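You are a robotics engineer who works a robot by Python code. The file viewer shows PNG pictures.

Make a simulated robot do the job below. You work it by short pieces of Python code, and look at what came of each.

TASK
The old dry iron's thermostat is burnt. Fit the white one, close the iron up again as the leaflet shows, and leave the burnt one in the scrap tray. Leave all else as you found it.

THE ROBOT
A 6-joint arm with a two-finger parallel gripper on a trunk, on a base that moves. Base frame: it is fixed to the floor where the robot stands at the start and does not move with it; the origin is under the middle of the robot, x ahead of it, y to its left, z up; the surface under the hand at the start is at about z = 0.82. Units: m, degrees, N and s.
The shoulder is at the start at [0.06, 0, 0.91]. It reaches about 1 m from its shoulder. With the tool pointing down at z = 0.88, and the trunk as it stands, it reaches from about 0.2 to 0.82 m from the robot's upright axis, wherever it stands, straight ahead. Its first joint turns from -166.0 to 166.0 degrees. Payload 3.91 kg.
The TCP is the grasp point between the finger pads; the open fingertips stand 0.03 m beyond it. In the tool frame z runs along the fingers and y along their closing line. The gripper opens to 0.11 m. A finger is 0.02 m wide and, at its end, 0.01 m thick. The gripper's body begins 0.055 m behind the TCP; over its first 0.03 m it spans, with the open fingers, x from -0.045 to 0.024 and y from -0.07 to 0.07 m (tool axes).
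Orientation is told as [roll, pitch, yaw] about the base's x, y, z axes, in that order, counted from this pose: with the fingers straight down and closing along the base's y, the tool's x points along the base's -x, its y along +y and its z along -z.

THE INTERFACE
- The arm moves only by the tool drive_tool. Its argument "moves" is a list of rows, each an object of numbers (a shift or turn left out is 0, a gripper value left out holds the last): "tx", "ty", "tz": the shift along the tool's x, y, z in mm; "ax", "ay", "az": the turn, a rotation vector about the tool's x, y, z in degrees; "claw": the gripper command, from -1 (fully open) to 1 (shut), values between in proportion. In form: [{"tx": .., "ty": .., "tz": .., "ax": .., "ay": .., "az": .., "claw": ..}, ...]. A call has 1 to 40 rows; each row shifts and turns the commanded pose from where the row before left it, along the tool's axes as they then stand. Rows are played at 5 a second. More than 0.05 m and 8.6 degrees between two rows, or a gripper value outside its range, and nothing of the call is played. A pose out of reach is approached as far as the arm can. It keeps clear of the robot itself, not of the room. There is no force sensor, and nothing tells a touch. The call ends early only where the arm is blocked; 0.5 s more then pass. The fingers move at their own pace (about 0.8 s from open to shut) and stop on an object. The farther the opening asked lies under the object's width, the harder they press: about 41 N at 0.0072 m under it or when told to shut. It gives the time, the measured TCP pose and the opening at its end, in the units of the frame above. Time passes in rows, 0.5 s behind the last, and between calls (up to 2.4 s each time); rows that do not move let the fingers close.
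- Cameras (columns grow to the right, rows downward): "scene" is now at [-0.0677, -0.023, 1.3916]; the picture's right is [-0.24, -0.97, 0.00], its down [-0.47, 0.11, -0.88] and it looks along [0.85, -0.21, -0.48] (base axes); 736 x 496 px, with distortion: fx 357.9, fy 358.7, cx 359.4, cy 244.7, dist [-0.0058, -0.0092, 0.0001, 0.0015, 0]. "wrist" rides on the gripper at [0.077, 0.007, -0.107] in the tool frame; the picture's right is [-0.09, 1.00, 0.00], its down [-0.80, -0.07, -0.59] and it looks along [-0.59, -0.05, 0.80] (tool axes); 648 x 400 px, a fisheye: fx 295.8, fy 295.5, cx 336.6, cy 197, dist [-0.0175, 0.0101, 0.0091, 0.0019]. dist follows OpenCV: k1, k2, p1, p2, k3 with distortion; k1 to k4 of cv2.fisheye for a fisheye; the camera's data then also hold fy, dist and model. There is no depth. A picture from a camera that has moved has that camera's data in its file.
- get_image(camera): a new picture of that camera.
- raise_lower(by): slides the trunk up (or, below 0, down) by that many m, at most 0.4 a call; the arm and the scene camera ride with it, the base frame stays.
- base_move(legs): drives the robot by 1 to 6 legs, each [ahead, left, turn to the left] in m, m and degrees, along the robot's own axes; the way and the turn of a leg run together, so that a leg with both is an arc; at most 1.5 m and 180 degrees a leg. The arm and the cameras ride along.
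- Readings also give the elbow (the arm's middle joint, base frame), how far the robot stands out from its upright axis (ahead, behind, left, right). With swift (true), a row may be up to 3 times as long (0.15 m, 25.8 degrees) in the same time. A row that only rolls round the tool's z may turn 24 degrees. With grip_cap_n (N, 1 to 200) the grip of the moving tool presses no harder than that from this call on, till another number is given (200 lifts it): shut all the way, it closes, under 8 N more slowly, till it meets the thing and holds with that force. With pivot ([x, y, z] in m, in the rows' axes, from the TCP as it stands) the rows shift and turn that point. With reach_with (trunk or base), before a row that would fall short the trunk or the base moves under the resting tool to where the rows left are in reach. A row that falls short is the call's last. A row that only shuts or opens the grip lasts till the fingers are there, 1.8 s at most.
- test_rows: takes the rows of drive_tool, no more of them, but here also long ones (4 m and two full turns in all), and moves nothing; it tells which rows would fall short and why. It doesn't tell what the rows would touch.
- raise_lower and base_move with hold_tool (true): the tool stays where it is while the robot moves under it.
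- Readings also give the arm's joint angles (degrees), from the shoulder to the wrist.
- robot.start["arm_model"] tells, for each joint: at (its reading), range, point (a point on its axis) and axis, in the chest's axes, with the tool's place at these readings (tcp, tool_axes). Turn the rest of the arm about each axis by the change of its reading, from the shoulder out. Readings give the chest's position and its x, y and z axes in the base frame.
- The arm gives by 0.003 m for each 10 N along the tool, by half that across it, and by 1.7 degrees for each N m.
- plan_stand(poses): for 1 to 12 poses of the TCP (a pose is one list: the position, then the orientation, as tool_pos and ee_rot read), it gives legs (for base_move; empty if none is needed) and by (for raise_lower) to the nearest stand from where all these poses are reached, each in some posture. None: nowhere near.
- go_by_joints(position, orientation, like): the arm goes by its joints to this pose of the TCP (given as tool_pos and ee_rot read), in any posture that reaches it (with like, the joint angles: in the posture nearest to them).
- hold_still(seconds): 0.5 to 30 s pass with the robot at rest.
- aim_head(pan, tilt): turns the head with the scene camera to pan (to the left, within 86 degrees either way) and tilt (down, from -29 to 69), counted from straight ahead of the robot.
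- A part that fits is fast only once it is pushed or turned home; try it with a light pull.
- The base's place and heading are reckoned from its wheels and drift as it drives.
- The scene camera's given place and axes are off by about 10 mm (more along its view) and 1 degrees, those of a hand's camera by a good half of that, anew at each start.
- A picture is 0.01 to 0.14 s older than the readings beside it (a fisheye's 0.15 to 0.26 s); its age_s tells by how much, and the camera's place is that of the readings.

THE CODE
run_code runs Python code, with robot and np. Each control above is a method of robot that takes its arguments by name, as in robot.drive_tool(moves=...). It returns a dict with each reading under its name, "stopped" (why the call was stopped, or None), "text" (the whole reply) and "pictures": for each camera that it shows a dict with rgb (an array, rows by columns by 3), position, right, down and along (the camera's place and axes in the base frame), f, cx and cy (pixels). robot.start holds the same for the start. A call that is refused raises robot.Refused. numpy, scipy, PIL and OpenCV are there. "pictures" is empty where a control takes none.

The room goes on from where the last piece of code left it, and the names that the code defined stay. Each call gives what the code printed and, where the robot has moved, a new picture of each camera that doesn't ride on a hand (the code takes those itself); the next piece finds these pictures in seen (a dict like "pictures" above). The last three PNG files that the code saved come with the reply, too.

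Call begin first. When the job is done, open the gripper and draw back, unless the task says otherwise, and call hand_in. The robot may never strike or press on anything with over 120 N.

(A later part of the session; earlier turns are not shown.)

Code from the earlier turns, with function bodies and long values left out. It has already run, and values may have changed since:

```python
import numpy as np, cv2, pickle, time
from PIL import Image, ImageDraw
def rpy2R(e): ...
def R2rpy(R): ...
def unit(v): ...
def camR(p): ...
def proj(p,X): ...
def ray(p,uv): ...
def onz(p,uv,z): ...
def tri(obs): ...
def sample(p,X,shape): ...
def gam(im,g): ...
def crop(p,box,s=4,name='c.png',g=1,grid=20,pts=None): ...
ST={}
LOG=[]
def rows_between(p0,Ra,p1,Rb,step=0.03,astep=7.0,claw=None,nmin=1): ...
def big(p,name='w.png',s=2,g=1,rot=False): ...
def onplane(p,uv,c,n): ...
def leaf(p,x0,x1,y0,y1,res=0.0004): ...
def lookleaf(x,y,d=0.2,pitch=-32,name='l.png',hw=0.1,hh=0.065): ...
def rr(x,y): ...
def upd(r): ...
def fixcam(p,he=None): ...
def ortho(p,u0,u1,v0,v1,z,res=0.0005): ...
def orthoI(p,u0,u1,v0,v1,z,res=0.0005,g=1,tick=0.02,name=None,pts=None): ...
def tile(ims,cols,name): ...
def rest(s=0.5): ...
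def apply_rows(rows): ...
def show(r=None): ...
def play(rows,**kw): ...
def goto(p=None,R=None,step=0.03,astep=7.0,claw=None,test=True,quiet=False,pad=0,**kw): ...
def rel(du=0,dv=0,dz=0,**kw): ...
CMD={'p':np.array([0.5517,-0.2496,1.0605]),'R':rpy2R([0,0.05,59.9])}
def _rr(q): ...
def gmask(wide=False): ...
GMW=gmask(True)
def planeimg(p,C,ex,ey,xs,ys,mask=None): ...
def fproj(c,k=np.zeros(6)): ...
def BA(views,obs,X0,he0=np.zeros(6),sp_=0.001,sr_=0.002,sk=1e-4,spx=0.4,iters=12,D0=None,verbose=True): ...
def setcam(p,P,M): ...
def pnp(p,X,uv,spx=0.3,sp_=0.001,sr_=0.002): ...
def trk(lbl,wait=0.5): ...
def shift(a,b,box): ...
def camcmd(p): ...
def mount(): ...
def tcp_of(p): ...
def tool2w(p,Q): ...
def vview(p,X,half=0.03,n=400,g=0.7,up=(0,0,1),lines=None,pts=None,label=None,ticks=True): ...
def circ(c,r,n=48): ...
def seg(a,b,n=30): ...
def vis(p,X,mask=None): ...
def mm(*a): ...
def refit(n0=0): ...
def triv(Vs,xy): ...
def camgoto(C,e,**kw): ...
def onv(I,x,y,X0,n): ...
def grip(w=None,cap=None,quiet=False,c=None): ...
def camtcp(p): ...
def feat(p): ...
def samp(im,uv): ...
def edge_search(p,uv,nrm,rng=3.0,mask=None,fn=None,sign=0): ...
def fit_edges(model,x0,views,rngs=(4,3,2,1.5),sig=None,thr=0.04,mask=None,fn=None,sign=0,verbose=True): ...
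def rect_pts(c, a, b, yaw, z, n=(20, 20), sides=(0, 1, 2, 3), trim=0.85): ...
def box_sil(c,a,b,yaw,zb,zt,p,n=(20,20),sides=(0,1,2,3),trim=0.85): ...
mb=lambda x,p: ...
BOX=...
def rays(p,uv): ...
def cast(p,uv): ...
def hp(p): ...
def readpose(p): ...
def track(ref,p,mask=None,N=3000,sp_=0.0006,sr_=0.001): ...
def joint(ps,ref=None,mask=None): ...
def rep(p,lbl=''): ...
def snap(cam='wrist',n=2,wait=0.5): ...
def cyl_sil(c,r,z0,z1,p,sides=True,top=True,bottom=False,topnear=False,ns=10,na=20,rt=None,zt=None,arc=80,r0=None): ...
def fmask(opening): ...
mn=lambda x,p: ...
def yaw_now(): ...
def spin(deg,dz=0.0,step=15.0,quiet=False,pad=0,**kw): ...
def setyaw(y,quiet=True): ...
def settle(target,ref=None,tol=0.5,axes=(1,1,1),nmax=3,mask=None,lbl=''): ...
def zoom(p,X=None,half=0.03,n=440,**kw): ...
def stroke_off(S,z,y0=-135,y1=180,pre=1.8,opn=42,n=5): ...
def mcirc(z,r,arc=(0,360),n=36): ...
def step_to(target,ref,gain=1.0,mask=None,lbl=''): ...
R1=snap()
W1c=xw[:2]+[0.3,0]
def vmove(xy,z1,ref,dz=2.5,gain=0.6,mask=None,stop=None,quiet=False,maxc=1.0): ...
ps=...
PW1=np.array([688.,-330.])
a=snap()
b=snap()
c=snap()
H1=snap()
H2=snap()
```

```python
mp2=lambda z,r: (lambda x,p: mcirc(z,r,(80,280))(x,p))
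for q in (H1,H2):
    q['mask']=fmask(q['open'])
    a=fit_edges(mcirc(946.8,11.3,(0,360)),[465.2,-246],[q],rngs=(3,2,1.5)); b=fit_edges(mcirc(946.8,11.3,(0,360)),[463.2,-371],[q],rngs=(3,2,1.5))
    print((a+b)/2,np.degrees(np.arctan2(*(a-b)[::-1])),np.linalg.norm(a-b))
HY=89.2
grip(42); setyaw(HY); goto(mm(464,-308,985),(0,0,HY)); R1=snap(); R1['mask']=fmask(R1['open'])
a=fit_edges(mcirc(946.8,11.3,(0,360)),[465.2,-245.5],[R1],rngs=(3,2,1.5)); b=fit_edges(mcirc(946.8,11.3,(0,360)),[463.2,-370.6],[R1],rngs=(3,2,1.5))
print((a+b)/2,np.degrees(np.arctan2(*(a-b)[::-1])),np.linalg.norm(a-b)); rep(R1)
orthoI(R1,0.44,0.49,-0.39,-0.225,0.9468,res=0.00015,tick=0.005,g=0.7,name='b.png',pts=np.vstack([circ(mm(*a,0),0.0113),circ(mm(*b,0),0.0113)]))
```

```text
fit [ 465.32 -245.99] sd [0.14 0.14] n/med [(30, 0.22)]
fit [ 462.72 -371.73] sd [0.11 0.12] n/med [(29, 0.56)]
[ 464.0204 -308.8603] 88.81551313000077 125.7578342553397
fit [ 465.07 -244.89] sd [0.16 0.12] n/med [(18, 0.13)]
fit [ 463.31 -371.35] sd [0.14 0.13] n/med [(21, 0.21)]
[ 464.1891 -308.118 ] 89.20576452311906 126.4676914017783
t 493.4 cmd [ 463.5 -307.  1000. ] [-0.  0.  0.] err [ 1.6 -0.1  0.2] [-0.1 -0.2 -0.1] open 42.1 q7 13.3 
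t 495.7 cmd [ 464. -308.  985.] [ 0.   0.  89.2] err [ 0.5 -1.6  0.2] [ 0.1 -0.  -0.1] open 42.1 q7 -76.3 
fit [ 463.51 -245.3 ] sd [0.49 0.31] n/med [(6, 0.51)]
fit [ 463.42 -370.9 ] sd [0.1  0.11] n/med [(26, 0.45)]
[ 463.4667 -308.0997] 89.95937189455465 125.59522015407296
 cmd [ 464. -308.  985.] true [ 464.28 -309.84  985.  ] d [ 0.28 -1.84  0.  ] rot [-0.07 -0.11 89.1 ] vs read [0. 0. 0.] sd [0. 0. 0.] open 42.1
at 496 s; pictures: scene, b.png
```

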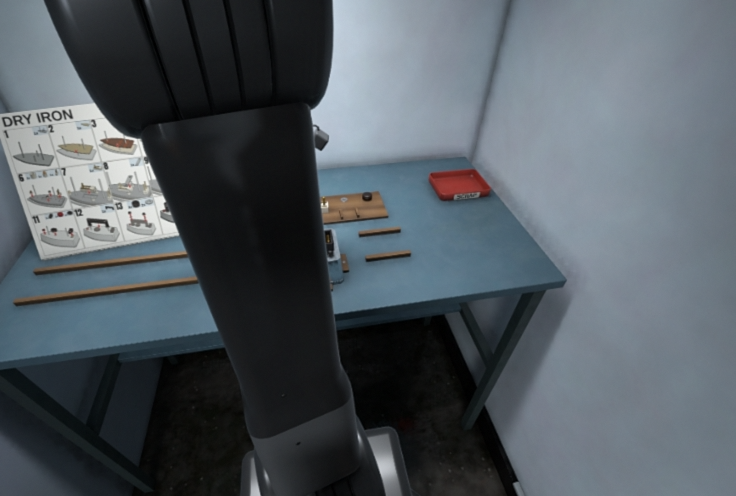

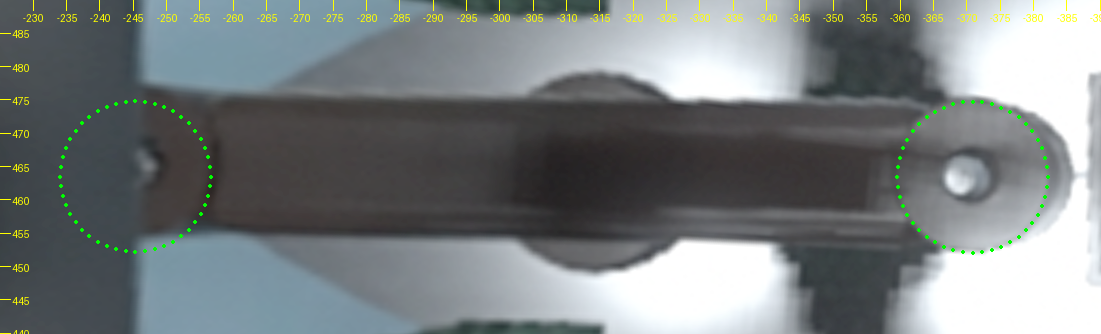

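```python
goto(mm(464,-307,955),step=0.01); p=snap(); track(R1,p); rep(p)
p=settle(mm(464.3,-308.3,954),R1,tol=0.4); HG0=p
grip(0); HG1=snap(); track(R1,HG1); rep(HG1)
hxy=tcp_of(HG1)[0][:2]*1000
ps=vmove(hxy,964,R1,dz=2.5,stop=2.0)
tile([gam(q['rgb'],.7)[::-1,::-1] for q in (HG1,ps[-1])],2,'a.png')
```

```text
t 497.4 cmd [ 464. -307.  955.] [ 0.   0.  89.2] err [ 1.4 -2.5 -0.2] [ 0.1 -0.  -0.1] open 42.1 q7 -76.4 
 cmd [ 464. -307.  955.] true [ 465.47 -310.03  954.34] d [ 1.47 -3.03 -0.66] rot [ 0.01 -0.14 89.16] vs read [ 0.7  0.1 -0.7] sd [0.07 0.11 0.03] open 42.1
 cmd [ 462.5 -306.7  954.5] true [ 463.98 -308.16  953.65] d [ 1.46 -1.5  -0.83] rot [-0.   -0.16 89.16] vs read [ 1.2 -0.4  0.1] sd [0.08 0.12 0.04] open 42.1
t 502.2 cmd [ 462.5 -306.7  954.5] [ 0.   0.  89.2] err [ 1.2 -1.3 -0.9] [ 0.1 -0.  -0.1] open 22.1 q7 -76.1 
 cmd [ 462.5 -306.7  954.5] true [ 463.93 -308.81  954.1 ] d [ 1.41 -2.15 -0.38] rot [ 0.06 -0.15 89.19] vs read [ 1.3 -0.5  0.4] sd [0.08 0.12 0.05] open 22.1
cmd z 957.0 true [ 464.64 -308.5   956.27] d [ 2.1 -1.8 -0.7] lag 0.3 rot [ 0.  -0.1 89.2] open 22.1
cmd z 959.4 true [ 464.11 -309.14  958.47] d [ 2.  -2.3 -1. ] lag 0.6 rot [ 0.  -0.1 89.2] open 22.1
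cmd z 961.9 true [ 463.24 -308.94  961.22] d [ 1.3 -2.3 -0.7] lag 0.3 rot [ 0.  -0.1 89.2] open 22.1
cmd z 964.4 true [ 463.15 -308.69  963.77] d [ 0.7 -2.1 -0.6] lag 0.2 rot [ 0.  -0.2 89.3] open 22.1
at 507 s; pictures: scene, a.png
```

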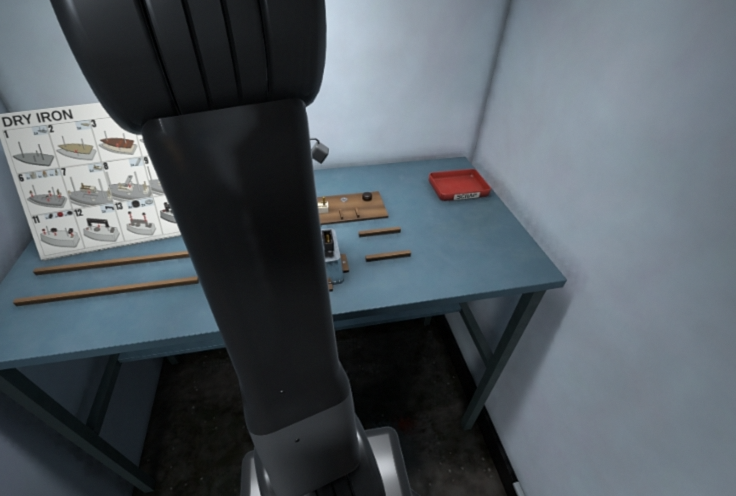

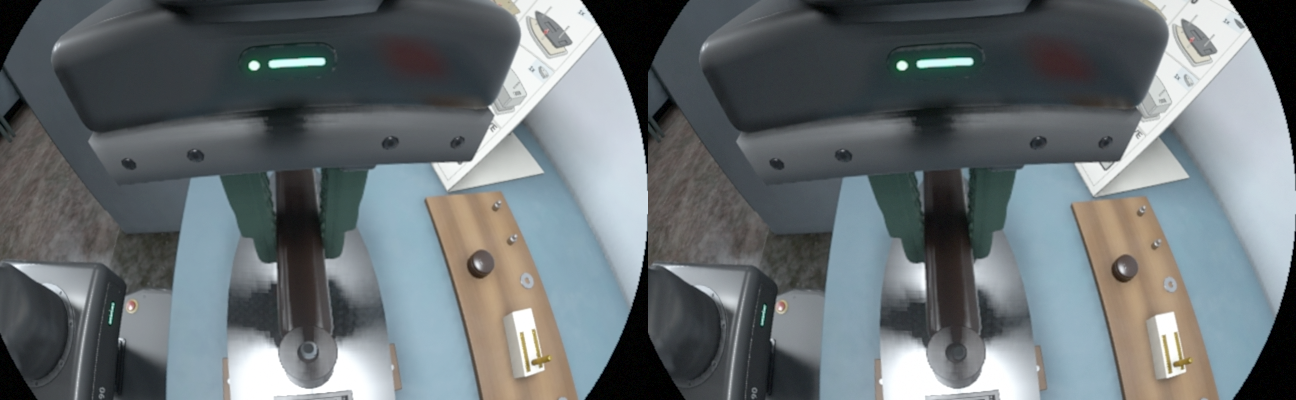

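```python
HPATH=[HG1]+ps
for z1 in (984,1004,1022,1040):
    ps=vmove(hxy,z1,HPATH[-1],dz=5,stop=2.5,gain=0.5); HPATH+=ps
    if abs(tcp_of(ps[-1])[0][2]*1000-z1)>2.5: break
tile([gam(q['rgb'],.7)[::-1,::-1] for q in (HPATH[-5],HPATH[-1])],2,'a.png')
```

```text
cmd z 968.4 true [ 463.04 -308.61  967.91] d [ 0.3 -2.  -0.5] lag -0.1 rot [-0.  -0.1 89.3] open 22.1
cmd z 972.5 true [ 463.12 -308.67  972.21] d [-0.1 -1.9 -0.3] lag -0.3 rot [-0.  -0.1 89.1] open 22.1
cmd z 976.5 true [ 463.81 -308.44  975.46] d [ 0.2 -1.6 -1.1] lag 0.5 rot [ 0.  -0.1 89.1] open 22.1
cmd z 980.6 true [ 464.3  -307.73  979.93] d [ 0.6 -0.7 -0.6] lag 0.0 rot [-0.  -0.1 89.1] open 22.1
cmd z 984.6 true [ 463.65 -308.31  984.13] d [ 0.1 -0.8 -0.5] lag -0.1 rot [ 0.  -0.1 89.1] open 22.1
cmd z 989.6 true [ 463.8  -308.47  988.72] d [ 0.1 -0.7 -0.9] lag 0.4 rot [-0. -0. 89.] open 22.1
cmd z 994.5 true [ 463.37 -308.84  994.07] d [-0.4 -0.9 -0.5] lag -0.0 rot [-0.1 -0.1 89.1] open 22.1
cmd z 999.5 true [ 463.84 -308.63  998.08] d [-0.2 -0.7 -1.4] lag 1.0 rot [-0.1 -0.  89. ] open 22.1
cmd z 1004.5 true [ 463.56 -308.21 1003.15] d [-0.5 -0.2 -1.3] lag 0.9 rot [-0.1 -0.  89. ] open 22.1
cmd z 1009.2 true [ 463.58 -308.95 1008.83] d [-0.7 -0.6 -0.4] lag -1.0 rot [-0.1 -0.2 89. ] open 22.1
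cmd z 1013.9 true [ 464.07 -308.93 1013.01] d [-0.3 -0.7 -0.9] lag -0.4 rot [ 0.  -0.2 89.1] open 22.1
cmd z 1018.6 true [ 464.17 -309.06 1017.84] d [-0.2 -0.9 -0.8] lag -0.6 rot [ 0.1 -0.3 89. ] open 22.1
cmd z 1023.3 true [ 464.56 -308.6  1022.25] d [ 0.3 -0.5 -1.1] lag -0.3 rot [ 0.  -0.1 89.1] open 22.1
cmd z 1027.8 true [ 464.42 -308.76 1026.37] d [ 0.5 -0.6 -1.4] lag 0.3 rot [-0.  -0.1 89.1] open 22.1
cmd z 1032.2 true [ 463.97 -308.28 1030.56] d [ 0.3 -0.1 -1.6] lag 0.6 rot [-0.1 -0.  89. ] open 22.1
cmd z 1036.6 true [ 462.83 -309.22 1035.13] d [-0.8 -0.8 -1.5] lag 0.4 rot [-0.1 -0.1 89. ] open 22.1
cmd z 1041.1 true [ 463.96 -308.98 1038.7 ] d [-0.2 -0.7 -2.4] lag 1.3 rot [-0.1 -0.  89. ] open 22.1
at 525 s; pictures: scene, a.png
```

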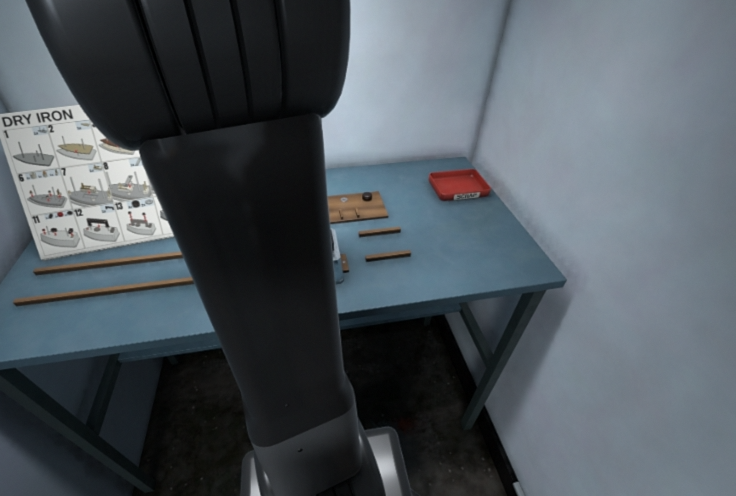

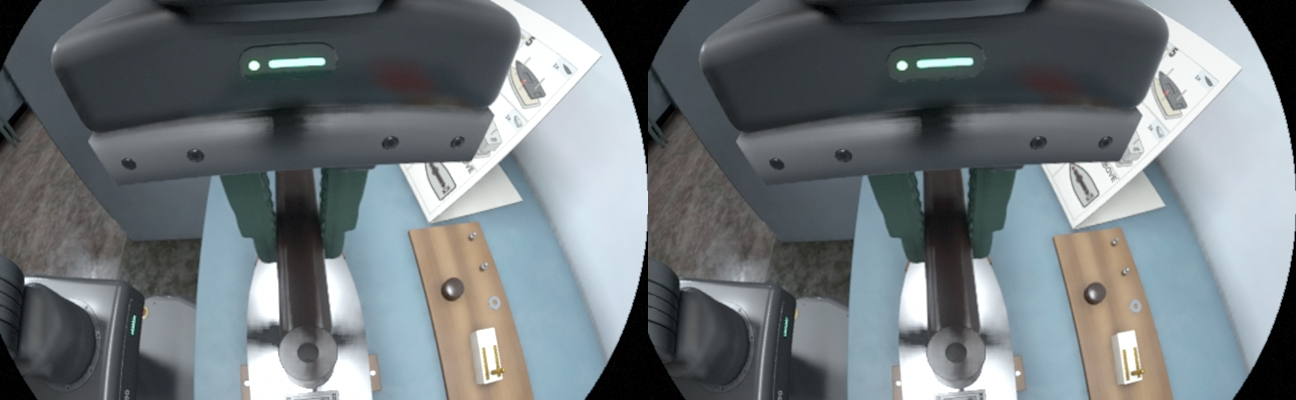

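```python
PH=np.array([505.,-575.])
rel(dz=12,step=0.006); goto(mm(*PH,1053),step=0.02); goto(mm(*PH,905),step=0.02); Q0=snap(); big(Q0,'b.png',rot=True,g=0.7)
goto(mm(*PH,896),step=0.005); Q0=snap()
ps=vmove(PH,884,Q0,dz=1.5,stop=1.3,gain=0.3)
```

```text
t 525.8 cmd [ 464.2 -308.3 1053.1] [ 0.   0.  89.2] err [-1.4 -1.4 -1.7] [ 0.1 -0.  -0.2] open 22.1 q7 -76.3 
t 529.7 cmd [ 505. -575. 1053.] [ 0.   0.  89.2] err [-0.7 -1.8 -2. ] [ 0.1 -0.  -0.2] open 22.1 q7 -109.8 
t 531.7 cmd [ 505. -575.  905.] [ 0.   0.  89.2] err [-1.3 -1.5 -1.3] [ 0.1 -0.  -0.2] open 22.1 q7 -110.0 
t 532.9 cmd [ 505. -575.  896.] [ 0.   0.  89.2] err [ 0.1 -0.3 -1.8] [ 0.1  0.1 -0.2] open 22.1 q7 -109.9 
cmd z 894.5 true [ 504.26 -575.79  893.58] d [-0.9 -1.1 -0.9] lag 0.6 rot [-0.2 -0.1 89.1] open 22.1
cmd z 893.0 true [ 504.08 -575.61  892.44] d [-1.3 -1.1 -0.6] lag 1.0 rot [-0.3 -0.1 89.1] open 22.1
cmd z 891.5 true [ 504.57 -575.8   893.71] d [-1.1 -1.5  2.2] lag 3.7 rot [ 0.1 -0.1 89.1] open 22.1
lag: stop
at 536 s; pictures: scene, b.png
```

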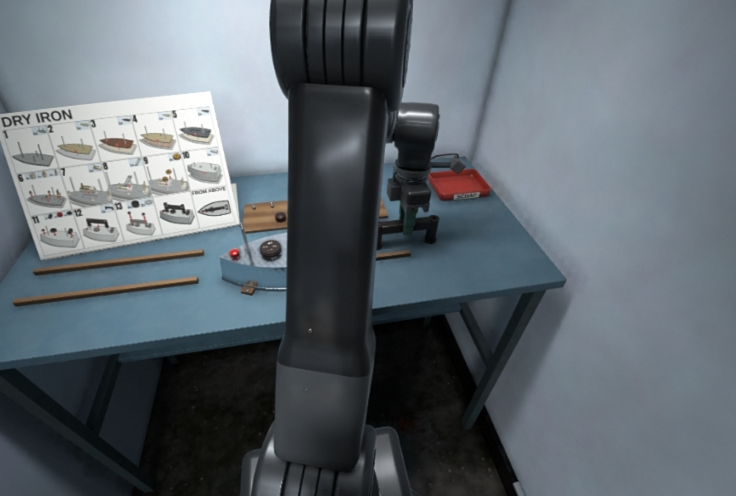

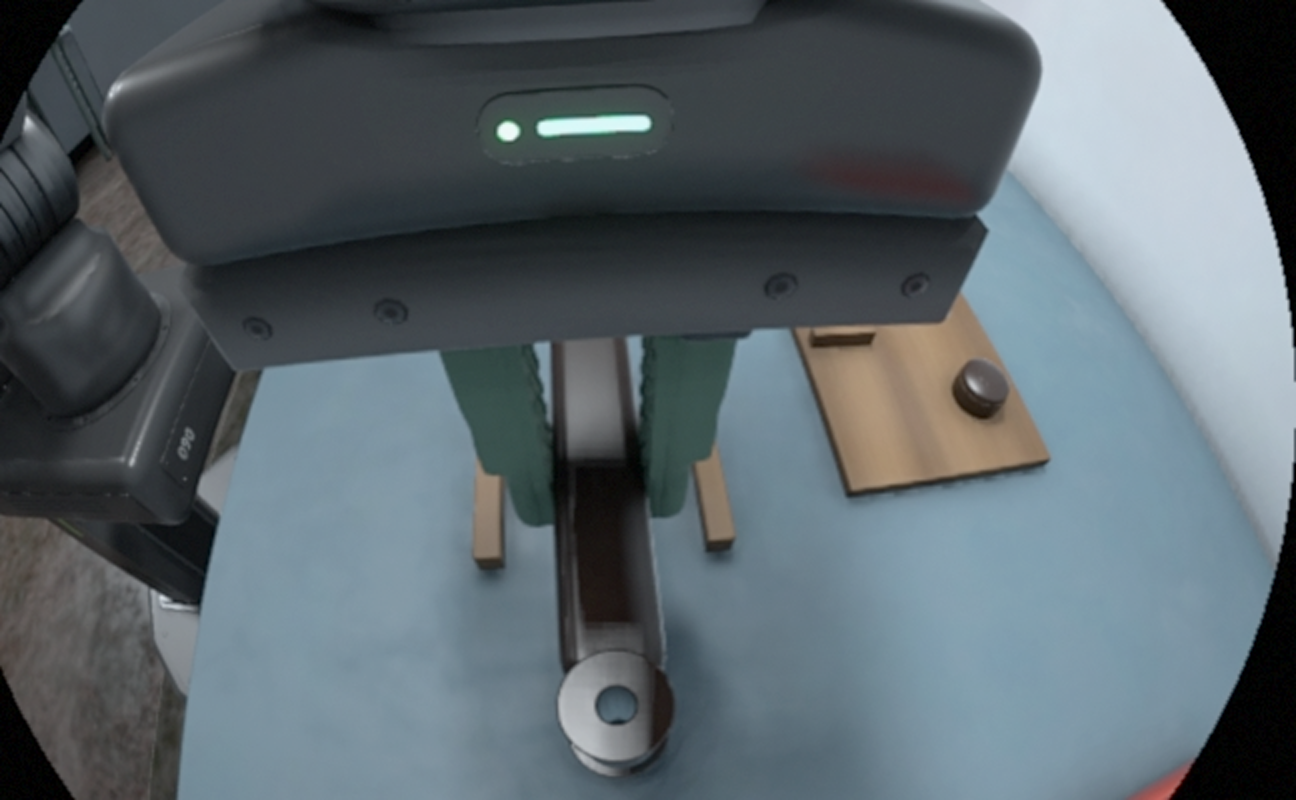

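```python
MH=GMW.copy(); MH[:150,295:385]=0
for q in ps: track(Q0,q,MH); rep(q)
ps=vmove(PH,886,Q0,dz=1.3,stop=1.3,gain=0.3,mask=MH)
```

```text
cmd [ 505.1 -574.7  894.5] true [ 504.72 -575.46  893.31] d [-0.42 -0.75 -1.2 ] rot [ 0.   -0.12 89.04] vs read [ 0.5  0.6 -0.8] sd [0.06 0.05 0.03] open 22.1
 cmd [ 505.4 -574.5  893. ] true [ 504.9  -574.91  892.04] d [-0.46 -0.45 -0.98] rot [-0.   -0.09 89.05] vs read [ 1.1  0.5 -0.1] sd [0.07 0.06 0.04] open 22.1
 cmd [ 505.6 -574.3  891.5] true [ 505.13 -574.39  890.77] d [-0.51 -0.11 -0.76] rot [ 0.02 -0.13 89.06] vs read [ 0.3  1.  -1. ] sd [0.08 0.06 0.04] open 22.1
cmd z 890.3 true [ 506.12 -574.28  889.96] d [ 0.5  0.2 -0.4] lag 0.4 rot [-0. -0. 89.] open 22.1
cmd z 889.1 true [ 505.15 -574.36  889.93] d [-0.1  0.3  0.8] lag 1.5 rot [-0.1  0.  89.1] open 22.1
lag: stop
at 538 s; pictures: scene
```

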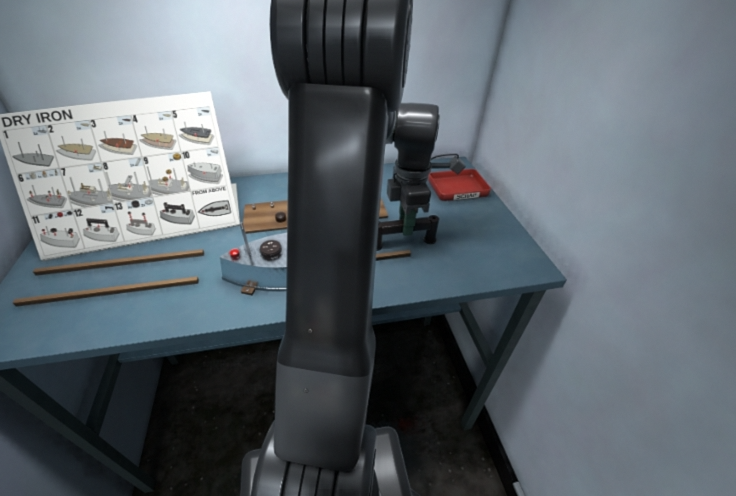

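```python
HREL=LOG[-1]; HRELcmd=CMD['p'].copy()
def release(w0,w1,n=5):
    play([dict(claw=1-2*w/110.) for w in np.linspace(w0,w1,n)]+[{}]); show()
release(18,40); HREL2=snap(); track(Q0,HREL2,MH)
goto(mm(*PH,940),step=0.01); HREL3=snap(); goto(mm(*PH,1010))
BOX['handle']=(mm(486,-657,819),mm(524,-493,885),False)
BOX['stud1']=(mm(459,-250,819),mm(470,-239,960),False);BOX['stud2']=(mm(458,-376,819),mm(469,-365,960),False)
grip(110); goto(mm(463,-300,1010),(0,0,90)); CV=[snap()]
setyaw(0); CV.append(snap()); setyaw(-90); CV.append(snap())
tile([gam(q['rgb'],.7)[::-1,::-1] for q in [HREL3]+CV],2,'a.png')
tile([orthoI(q,0.40,0.53,-0.43,-0.17,0.885,res=0.00035,tick=0.01,g=0.9) for q in CV],1,'b.png')
```

```text
t 540.6 cmd [ 505.3 -574.7  889.1] [ 0.   0.  89.2] err [-0.8  0.2 -0. ] [0.1 0.2 0. ] open 40.0 q7 -109.5 
t 542.7 cmd [ 505. -575.  940.] [ 0.   0.  89.2] err [ 0.6 -0.5 -1.5] [0.1 0.2 0. ] open 40.0 q7 -109.5 
t 544.3 cmd [ 505. -575. 1010.] [ 0.   0.  89.2] err [ 1.  -3.   0.1] [-0.  -0.2 -0.2] open 40.0 q7 -109.9 
t 545.2 cmd [ 505. -575. 1010.] [ 0.   0.  89.2] err [ 1.3 -3.1  0.2] [ 0.1 -0.1 -0. ] open 109.5 q7 -109.9 
t 548.3 cmd [ 463. -300. 1010.] [ 0.  0. 90.] err [ 1.8 -1.7  1.5] [ 0.1 -0.1  0.1] open 109.5 q7 -76.1
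at 553 s; pictures: scene, a.png, b.png
```

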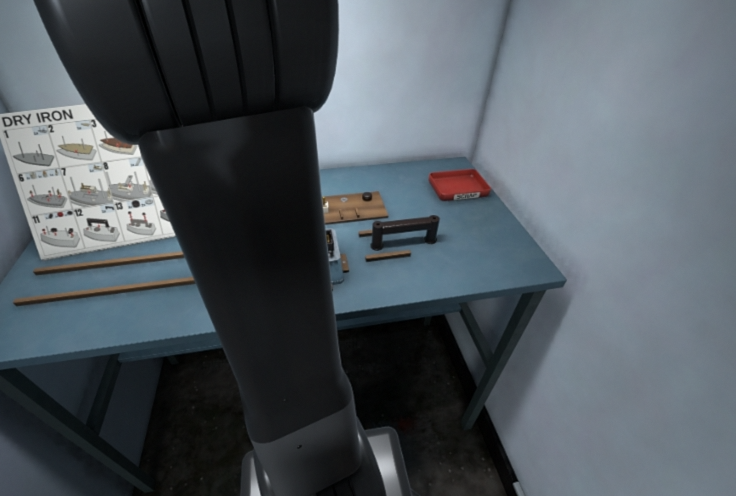

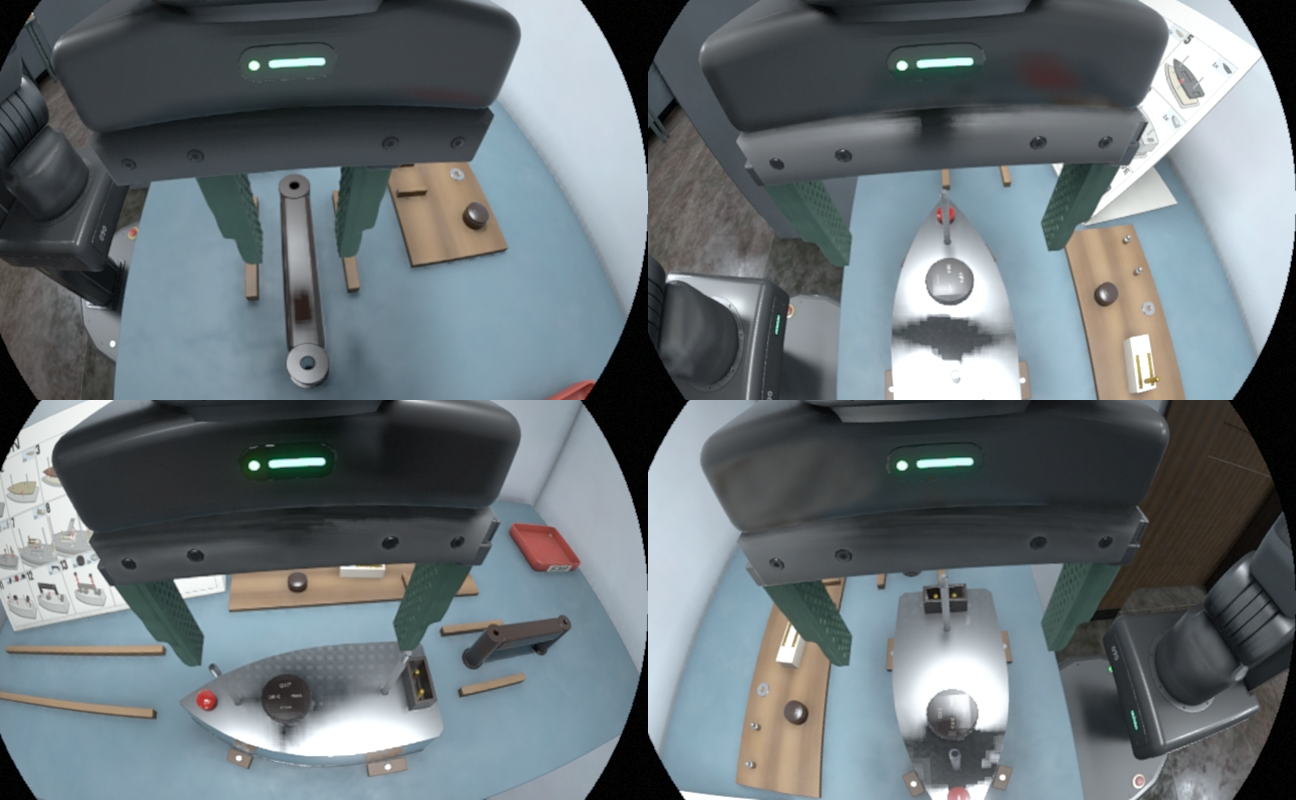

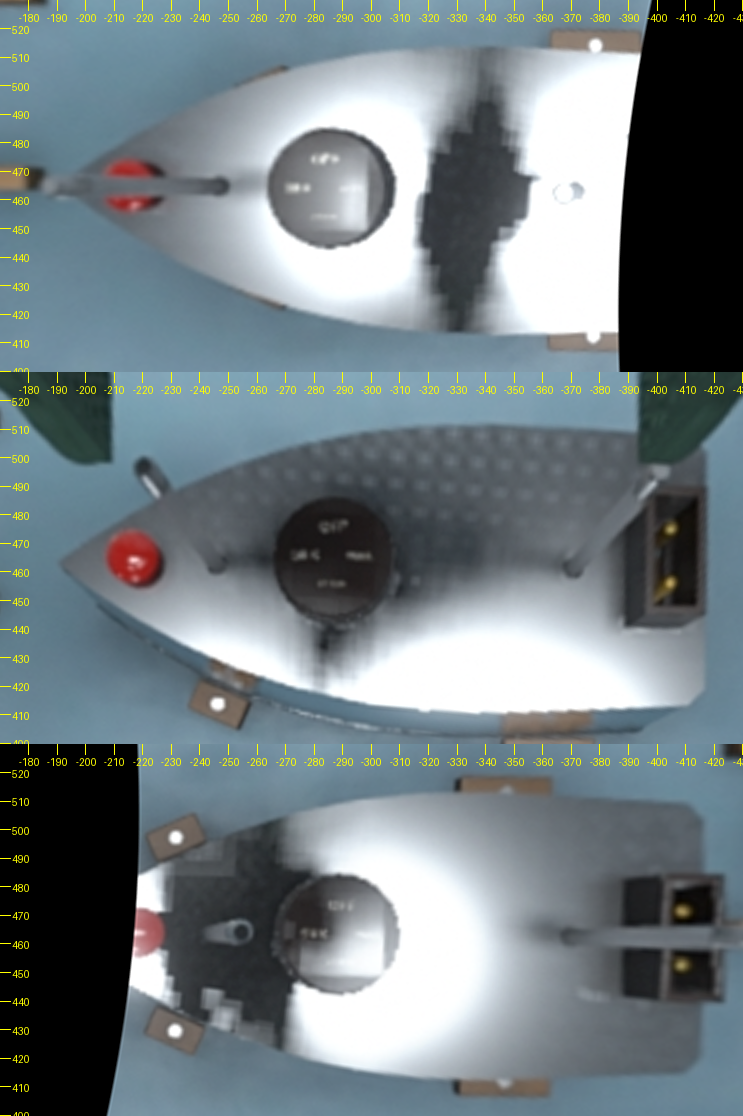

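```python
md=lambda x,p: cyl_sil(x[:2],x[2],887,891,p,rt=x[3],zt=x[4],ns=4,na=30)
xd=fit_edges(md,[463.7,-287,20.5,20,893],CV,rngs=(3,2,1.5),sig=[3,3,1,1,2])
setyaw(89.2); grip(60); goto(mm(xd[0],xd[1],1005),(0,0,89.2)); goto(mm(xd[0],xd[1],935),step=0.015); R1=snap(); R1['mask']=fmask(R1['open'])
xd1=fit_edges(md,xd,[R1],rngs=(4,3,2,1.5),sig=[3,3,.2,.2,.01]); rep(R1)
tile([vview(R1,mm(xd[0],xd[1],892),0.04,700,lines=[md(xd1,R1)[0]])],1,'a.png')
```

```text
fit [ 463.72 -287.02   20.65   20.44  890.91] sd [0.07 0.08 0.13 0.19 0.57] n/med [(38, 0.46), (36, 0.24), (38, 0.13)]
t 555.9 cmd [ 463. -300. 1010.] [ 0.   0.  89.2] err [ 0.5 -1.6 -2.6] [ 0. -0. -0.] open 60.0 q7 -75.3 
t 556.6 cmd [ 463.7 -287.  1005. ] [ 0.   0.  89.2] err [-0.1 -2.8 -0.2] [-0.  -0.1 -0. ] open 60.0 q7 -73.6 
t 558.0 cmd [ 463.7 -287.   935. ] [ 0.   0.  89.2] err [-0.3 -1.8 -0.1] [-0. -0. -0.] open 60.0 q7 -73.6 
fit [ 464.12 -286.14   20.95   20.38  890.91] sd [0.08 0.19 0.14 0.13 0.01] n/med [(38, 0.12)]
 cmd [ 463.7 -287.   935. ] true [ 463.11 -289.3   935.03] d [-0.61 -2.28  0.03] rot [ 0.01 -0.01 89.25] vs read [0. 0. 0.] sd [0. 0. 0.] open 60.0
at 559 s; pictures: scene, a.png
```

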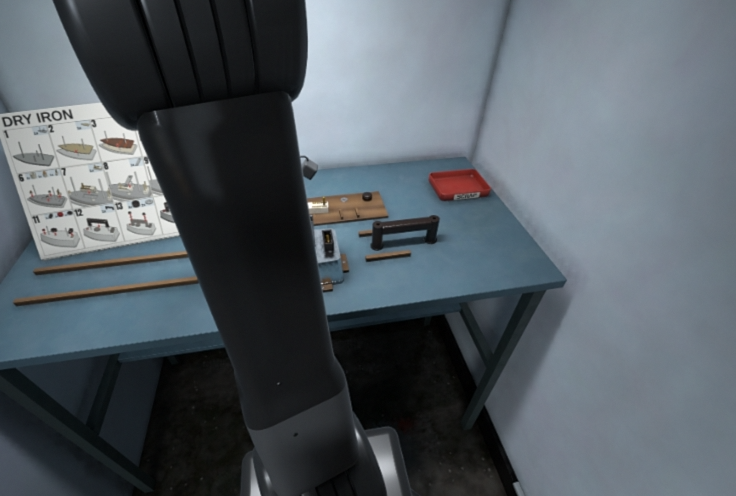

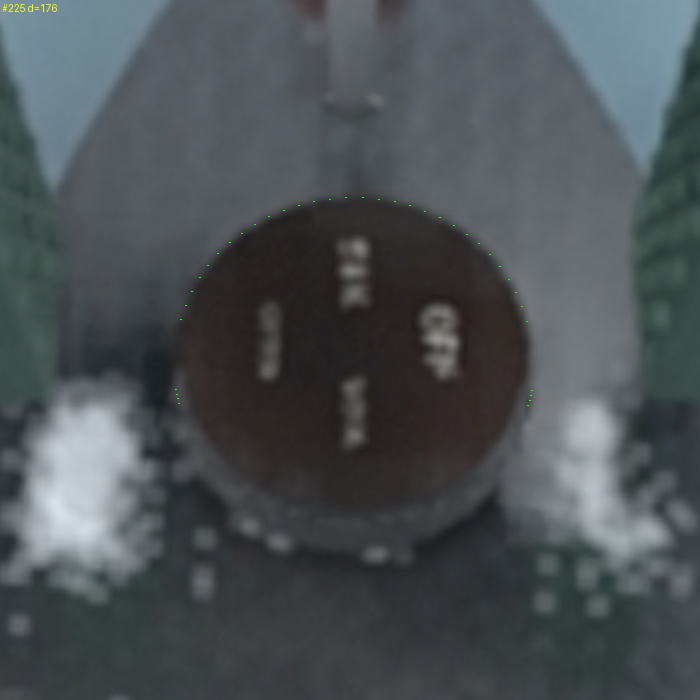

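```python
Dc=np.array([463.9,-286.6])
p=step_to(mm(*Dc,921),R1); p=settle(mm(*Dc,918),R1,tol=0.4); DG0=p
grip(0); DG1=snap(); track(R1,DG1); rep(DG1); dxy=tcp_of(DG1)[0][:2]*1000
ps=vmove(dxy,924,R1,dz=1.5,stop=2.5)
tile([zoom(q,half=0.04,n=600) for q in (DG1,ps[-1])],2,'a.png')
```

```text
cmd [ 464.5 -284.3  921. ] true [ 466.43 -285.9   919.58] d [ 1.92 -1.58 -1.39] rot [ 0.13 -0.04 89.29] vs read [ 1.3 -0.3 -1.1] sd [0.06 0.09 0.03] open 60.0
 cmd [ 462.7 -284.5  919.3] true [ 463.82 -287.46  918.43] d [ 1.12 -2.91 -0.82] rot [ 0.11 -0.05 89.29] vs read [ 0.7 -0.9  0.6] sd [0.06 0.1  0.02] open 60.0
t 565.3 cmd [ 462.7 -284.5  919.3] [ 0.   0.  89.2] err [ 1.8 -1.6 -1.7] [-0.   0.   0.1] open 40.8 q7 -73.3 
 cmd [ 462.7 -284.5  919.3] true [ 463.94 -287.02  918.29] d [ 1.25 -2.48 -0.97] rot [ 0.19 -0.01 89.31] vs read [ 0.5 -0.5  0.7] sd [0.06 0.1  0.02] open 40.8
cmd z 920.7 true [ 463.64 -286.54  920.  ] d [ 0.9 -2.  -0.7] lag -0.3 rot [ 0.2 -0.1 89.3] open 40.8
cmd z 922.1 true [ 464.45 -287.62  921.06] d [ 1.6 -2.8 -1. ] lag 0.1 rot [ 0.2 -0.1 89.3] open 40.8
cmd z 923.5 true [ 464.23 -287.11  921.82] d [ 1.7 -2.6 -1.7] lag 0.8 rot [ 0.2 -0.1 89.3] open 40.8
cmd z 925.0 true [ 463.83 -286.6   924.32] d [ 1.4 -2.2 -0.6] lag -0.3 rot [ 0.2 -0.1 89.3] open 40.8
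at 570 s; pictures: scene, a.png
```

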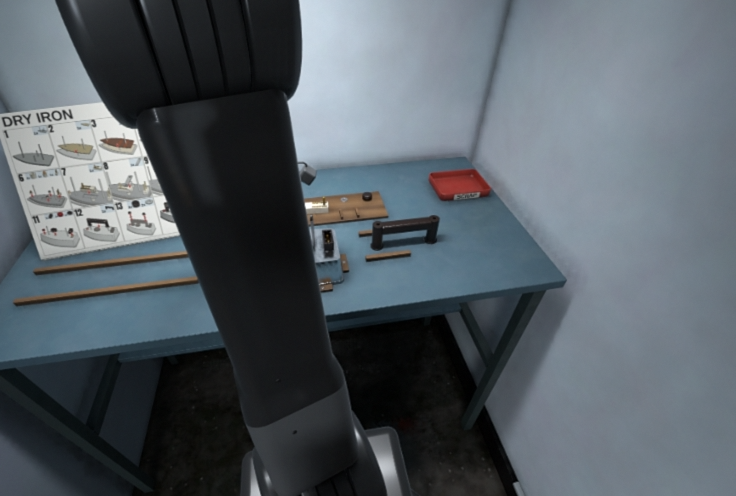

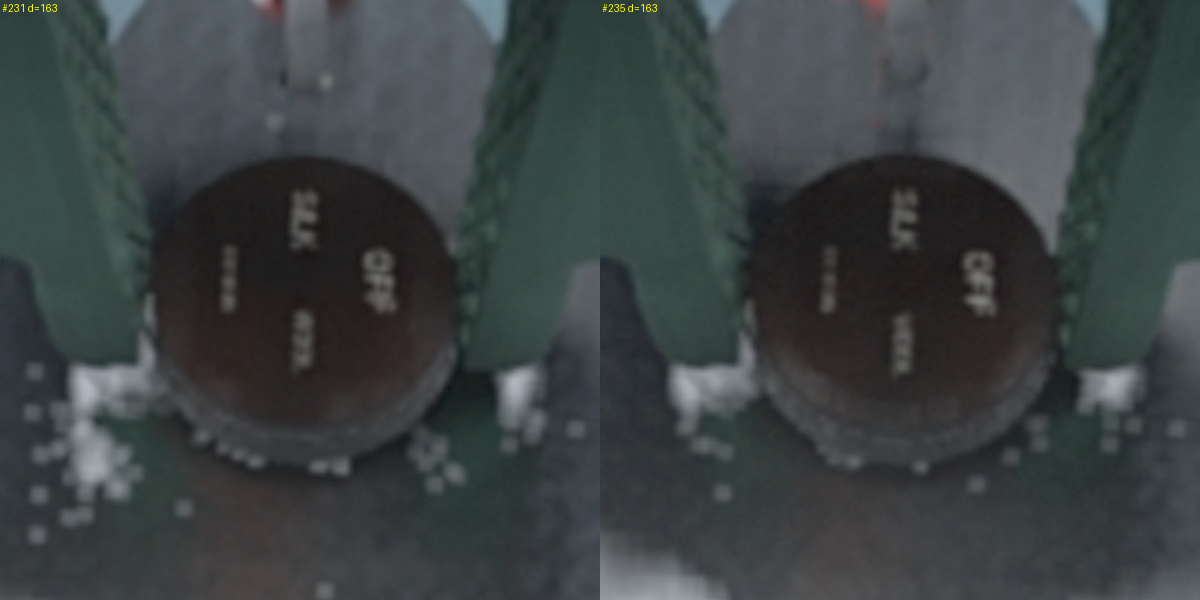

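```python
DP=[DG1]+ps
tile([cv2.resize(gam(q['rgb'],.7)[::-1,::-1][150:,130:470].copy(),None,fx=2.2,fy=2.2,interpolation=cv2.INTER_CUBIC) for q in (DG1,ps[-1])],2,'a.png')
a=DG1['rgb'].mean(2); b=ps[-1]['rgb'].mean(2)
Image.fromarray(cv2.resize(gam(np.stack([a,b,b],-1).astype(np.uint8),.7)[::-1,::-1].copy(),None,fx=2,fy=2,interpolation=cv2.INTER_CUBIC)).save('b.png')
```

```text
at 570 s; pictures: a.png, b.png
```

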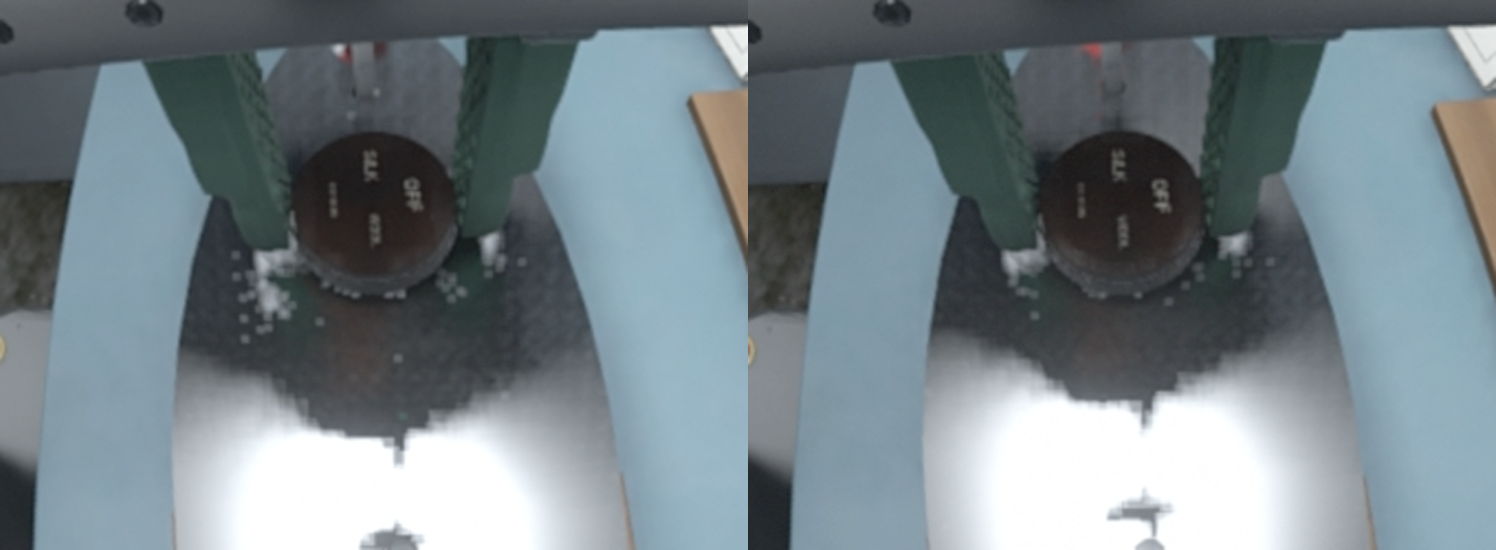

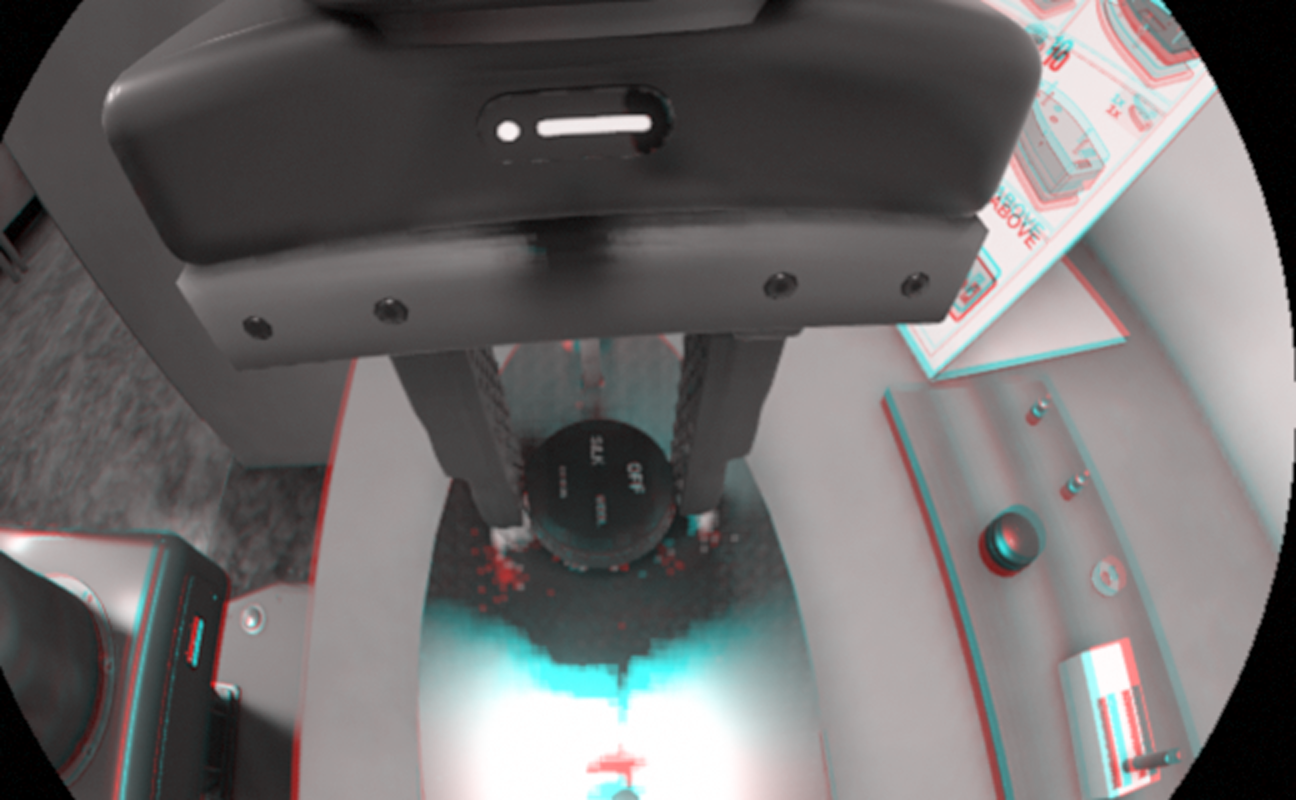

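```python
ps=vmove(dxy,917.5,R1,dz=1.7,stop=1.5)
release(36,60); a=snap(); track(R1,a); rep(a)
rel(dz=15,step=0.008); grip(110); goto(mm(463.5,-320,945),(0,0,89.2),step=0.012); R1=snap()
tile([orthoI(q,0.40,0.53,-0.43,-0.17,0.8848,res=0.00025,tick=0.01,g=0.9) for q in (a,R1)],1,'b.png'); rep(R1)
```

```text
cmd z 923.6 true [ 464.55 -286.45  923.17] d [ 2.1 -1.8 -0.4] lag 0.2 rot [ 0.1  0.1 89.3] open 40.8
cmd z 922.2 true [ 463.96 -286.58  920.99] d [ 1.9 -1.6 -1.3] lag -0.6 rot [ 0.1  0.1 89.3] open 40.8
cmd z 920.9 true [ 463.51 -287.1   919.96] d [ 1.4 -1.8 -0.9] lag -0.3 rot [ 0.2  0.  89.3] open 40.8
cmd z 919.5 true [ 463.31 -286.62  918.84] d [ 1.  -1.4 -0.7] lag -0.0 rot [ 0.2  0.1 89.3] open 40.8
cmd z 918.1 true [ 463.75 -287.14  918.26] d [ 1.  -1.7  0.1] lag 0.8 rot [ 0.1  0.  89.3] open 40.8
t 576.8 cmd [ 462.7 -285.5  918.1] [ 0.   0.  89.2] err [ 0.1 -0.8  0.8] [-0.2 -0.2  0. ] open 60.1 q7 -73.0 
 cmd [ 462.7 -285.5  918.1] true [ 463.77 -286.65  917.8 ] d [ 1.04 -1.17 -0.34] rot [-0.02  0.15 89.26] vs read [ 1.9 -0.3 -0.7] sd [0.06 0.09 0.02] open 60.1
t 578.2 cmd [ 462.7 -285.5  933.1] [ 0.   0.  89.2] err [ 0.7 -1.7 -1. ] [-0.2 -0.2  0. ] open 60.1 q7 -73.1 
t 579.3 cmd [ 462.7 -285.5  933.1] [ 0.   0.  89.2] err [ 1.1 -1.6 -0.4] [-0.2 -0.1  0. ] open 109.8 q7 -73.1 
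t 580.7 cmd [ 463.5 -320.   945. ] [ 0.   0.  89.2] err [-0.5 -0.6 -0.1] [-0.2 -0.1  0. ] open 109.8 q7 -77.8 
 cmd [ 463.5 -320.   945. ] true [ 462.49 -321.46  944.82] d [-1.01 -1.46 -0.18] rot [-0.04  0.21 89.19] vs read [0. 0. 0.] sd [0. 0. 0.] open 109.8
at 581 s; pictures: scene, b.png
```

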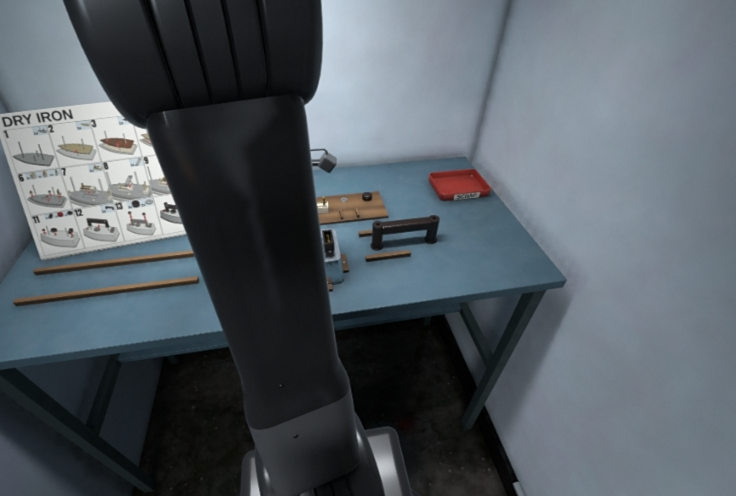

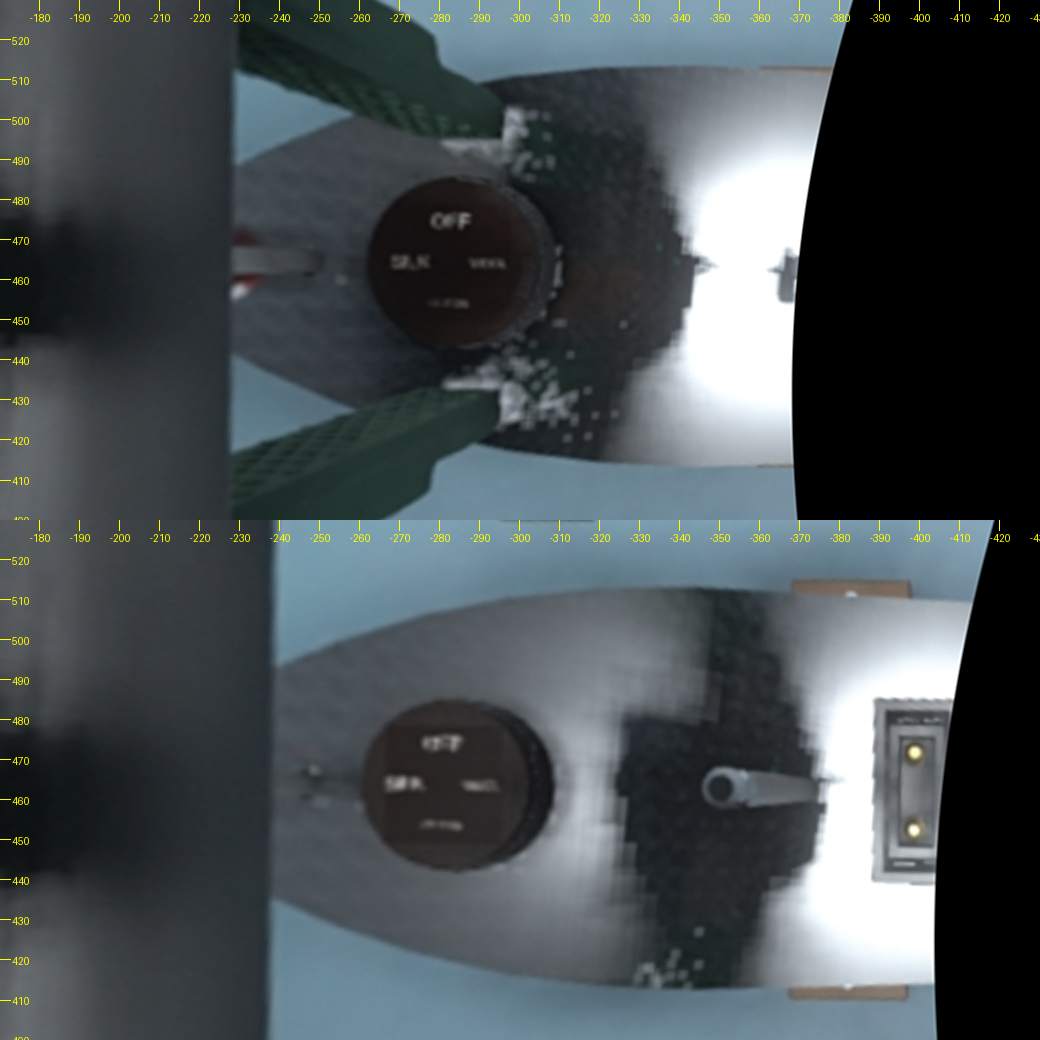

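```python
Cc=np.array([462.8,-324.0])
p=step_to(mm(*Cc,922),R1); p=settle(mm(*Cc,921),R1,tol=0.5)
R2=p; ps=vmove(Cc,903,R2,dz=4.5,stop=2); p=settle(mm(*Cc,903),R2,tol=0.5); CG0=p
grip(0); CG1=snap(); 
MC=GMW.copy(); MC[:200,205:475]=0
track(R2,CG1,MC); rep(CG1); cxy=tcp_of(CG1)[0][:2]*1000
ps=vmove(cxy,913,CG1,dz=2.5,stop=2.5,mask=MC); CPATH=[CG1]+ps
def anag(p,q,name,g=.7):
    a=p['rgb'].mean(2); b=q['rgb'].mean(2)
    Image.fromarray(cv2.resize(gam(np.stack([a,b,b],-1).astype(np.uint8),g)[::-1,::-1].copy(),None,fx=2,fy=2,interpolation=cv2.INTER_CUBIC)).save(name)
anag(CG1,ps[-1],'b.png')
```

```text
cmd [ 463.8 -322.5  922.2] true [ 465.02 -323.4   921.88] d [ 1.21 -0.85 -0.3 ] rot [ 0.06  0.19 89.25] vs read [ 0.3 -0.2  0.6] sd [0.07 0.11 0.02] open 109.8
 cmd [ 461.8 -323.7  921. ] true [ 462.27 -324.57  921.28] d [ 0.47 -0.85  0.26] rot [ 0.06  0.19 89.25] vs read [0.6 0.  1. ] sd [0.08 0.12 0.03] open 109.8
cmd z 917.4 true [ 463.91 -324.65  916.87] d [ 1.8 -1.3 -0.5] lag -0.8 rot [ 0.1  0.2 89.3] open 109.8
cmd z 913.7 true [ 462.94 -325.02  912.58] d [ 1.5 -2.  -1.1] lag -1.4 rot [ 0.1  0.2 89.3] open 109.8
cmd z 910.1 true [ 462.72 -324.59  909.19] d [ 1.3 -2.2 -0.9] lag -1.1 rot [ 0.2  0.2 89.3] open 109.8
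cmd z 906.4 true [ 462.95 -323.84  905.13] d [ 1.5 -1.8 -1.3] lag -1.5 rot [ 0.1  0.2 89.3] open 109.8
cmd z 902.7 true [ 462.45 -324.68  901.67] d [ 1.1 -2.6 -1.1] lag -1.3 rot [ 0.2  0.2 89.3] open 109.8
 cmd [ 461.2 -323.   903.3] true [ 461.5  -323.57  902.81] d [ 0.34 -0.55 -0.53] rot [ 0.16  0.19 89.28] vs read [ 0.7 -0.3  1. ] sd [0.07 0.11 0.02] open 109.8
t 596.6 cmd [ 461.2 -323.   903.3] [ 0.   0.  89.2] err [ 1.2  0.4 -0.6] [-0.3  0.1 -0. ] open 101.7 q7 -77.9 
 cmd [ 461.2 -323.   903.3] true [ 462.4  -323.59  903.04] d [ 1.24 -0.57 -0.3 ] rot [ 0.11  0.23 89.27] vs read [-0.1 -0.7  0.4] sd [0.06 0.11 0.02] open 101.7
cmd z 905.8 true [ 462.49 -323.94  905.01] d [ 1.3 -0.9 -0.8] lag 0.5 rot [ 0.1  0.2 89.2] open 101.7
cmd z 908.3 true [ 462.32 -323.79  907.61] d [ 1.2 -1.  -0.7] lag 0.4 rot [ 0.1  0.3 89.2] open 101.7
cmd z 910.8 true [ 462.32 -323.5   910.17] d [ 1.2 -0.8 -0.6] lag 0.3 rot [ 0.1  0.3 89.2] open 101.7
cmd z 913.3 true [ 462.24 -323.8   912.89] d [ 1.  -1.1 -0.4] lag 0.1 rot [ 0.   0.3 89.2] open 101.7
at 601 s; pictures: scene, b.png
```

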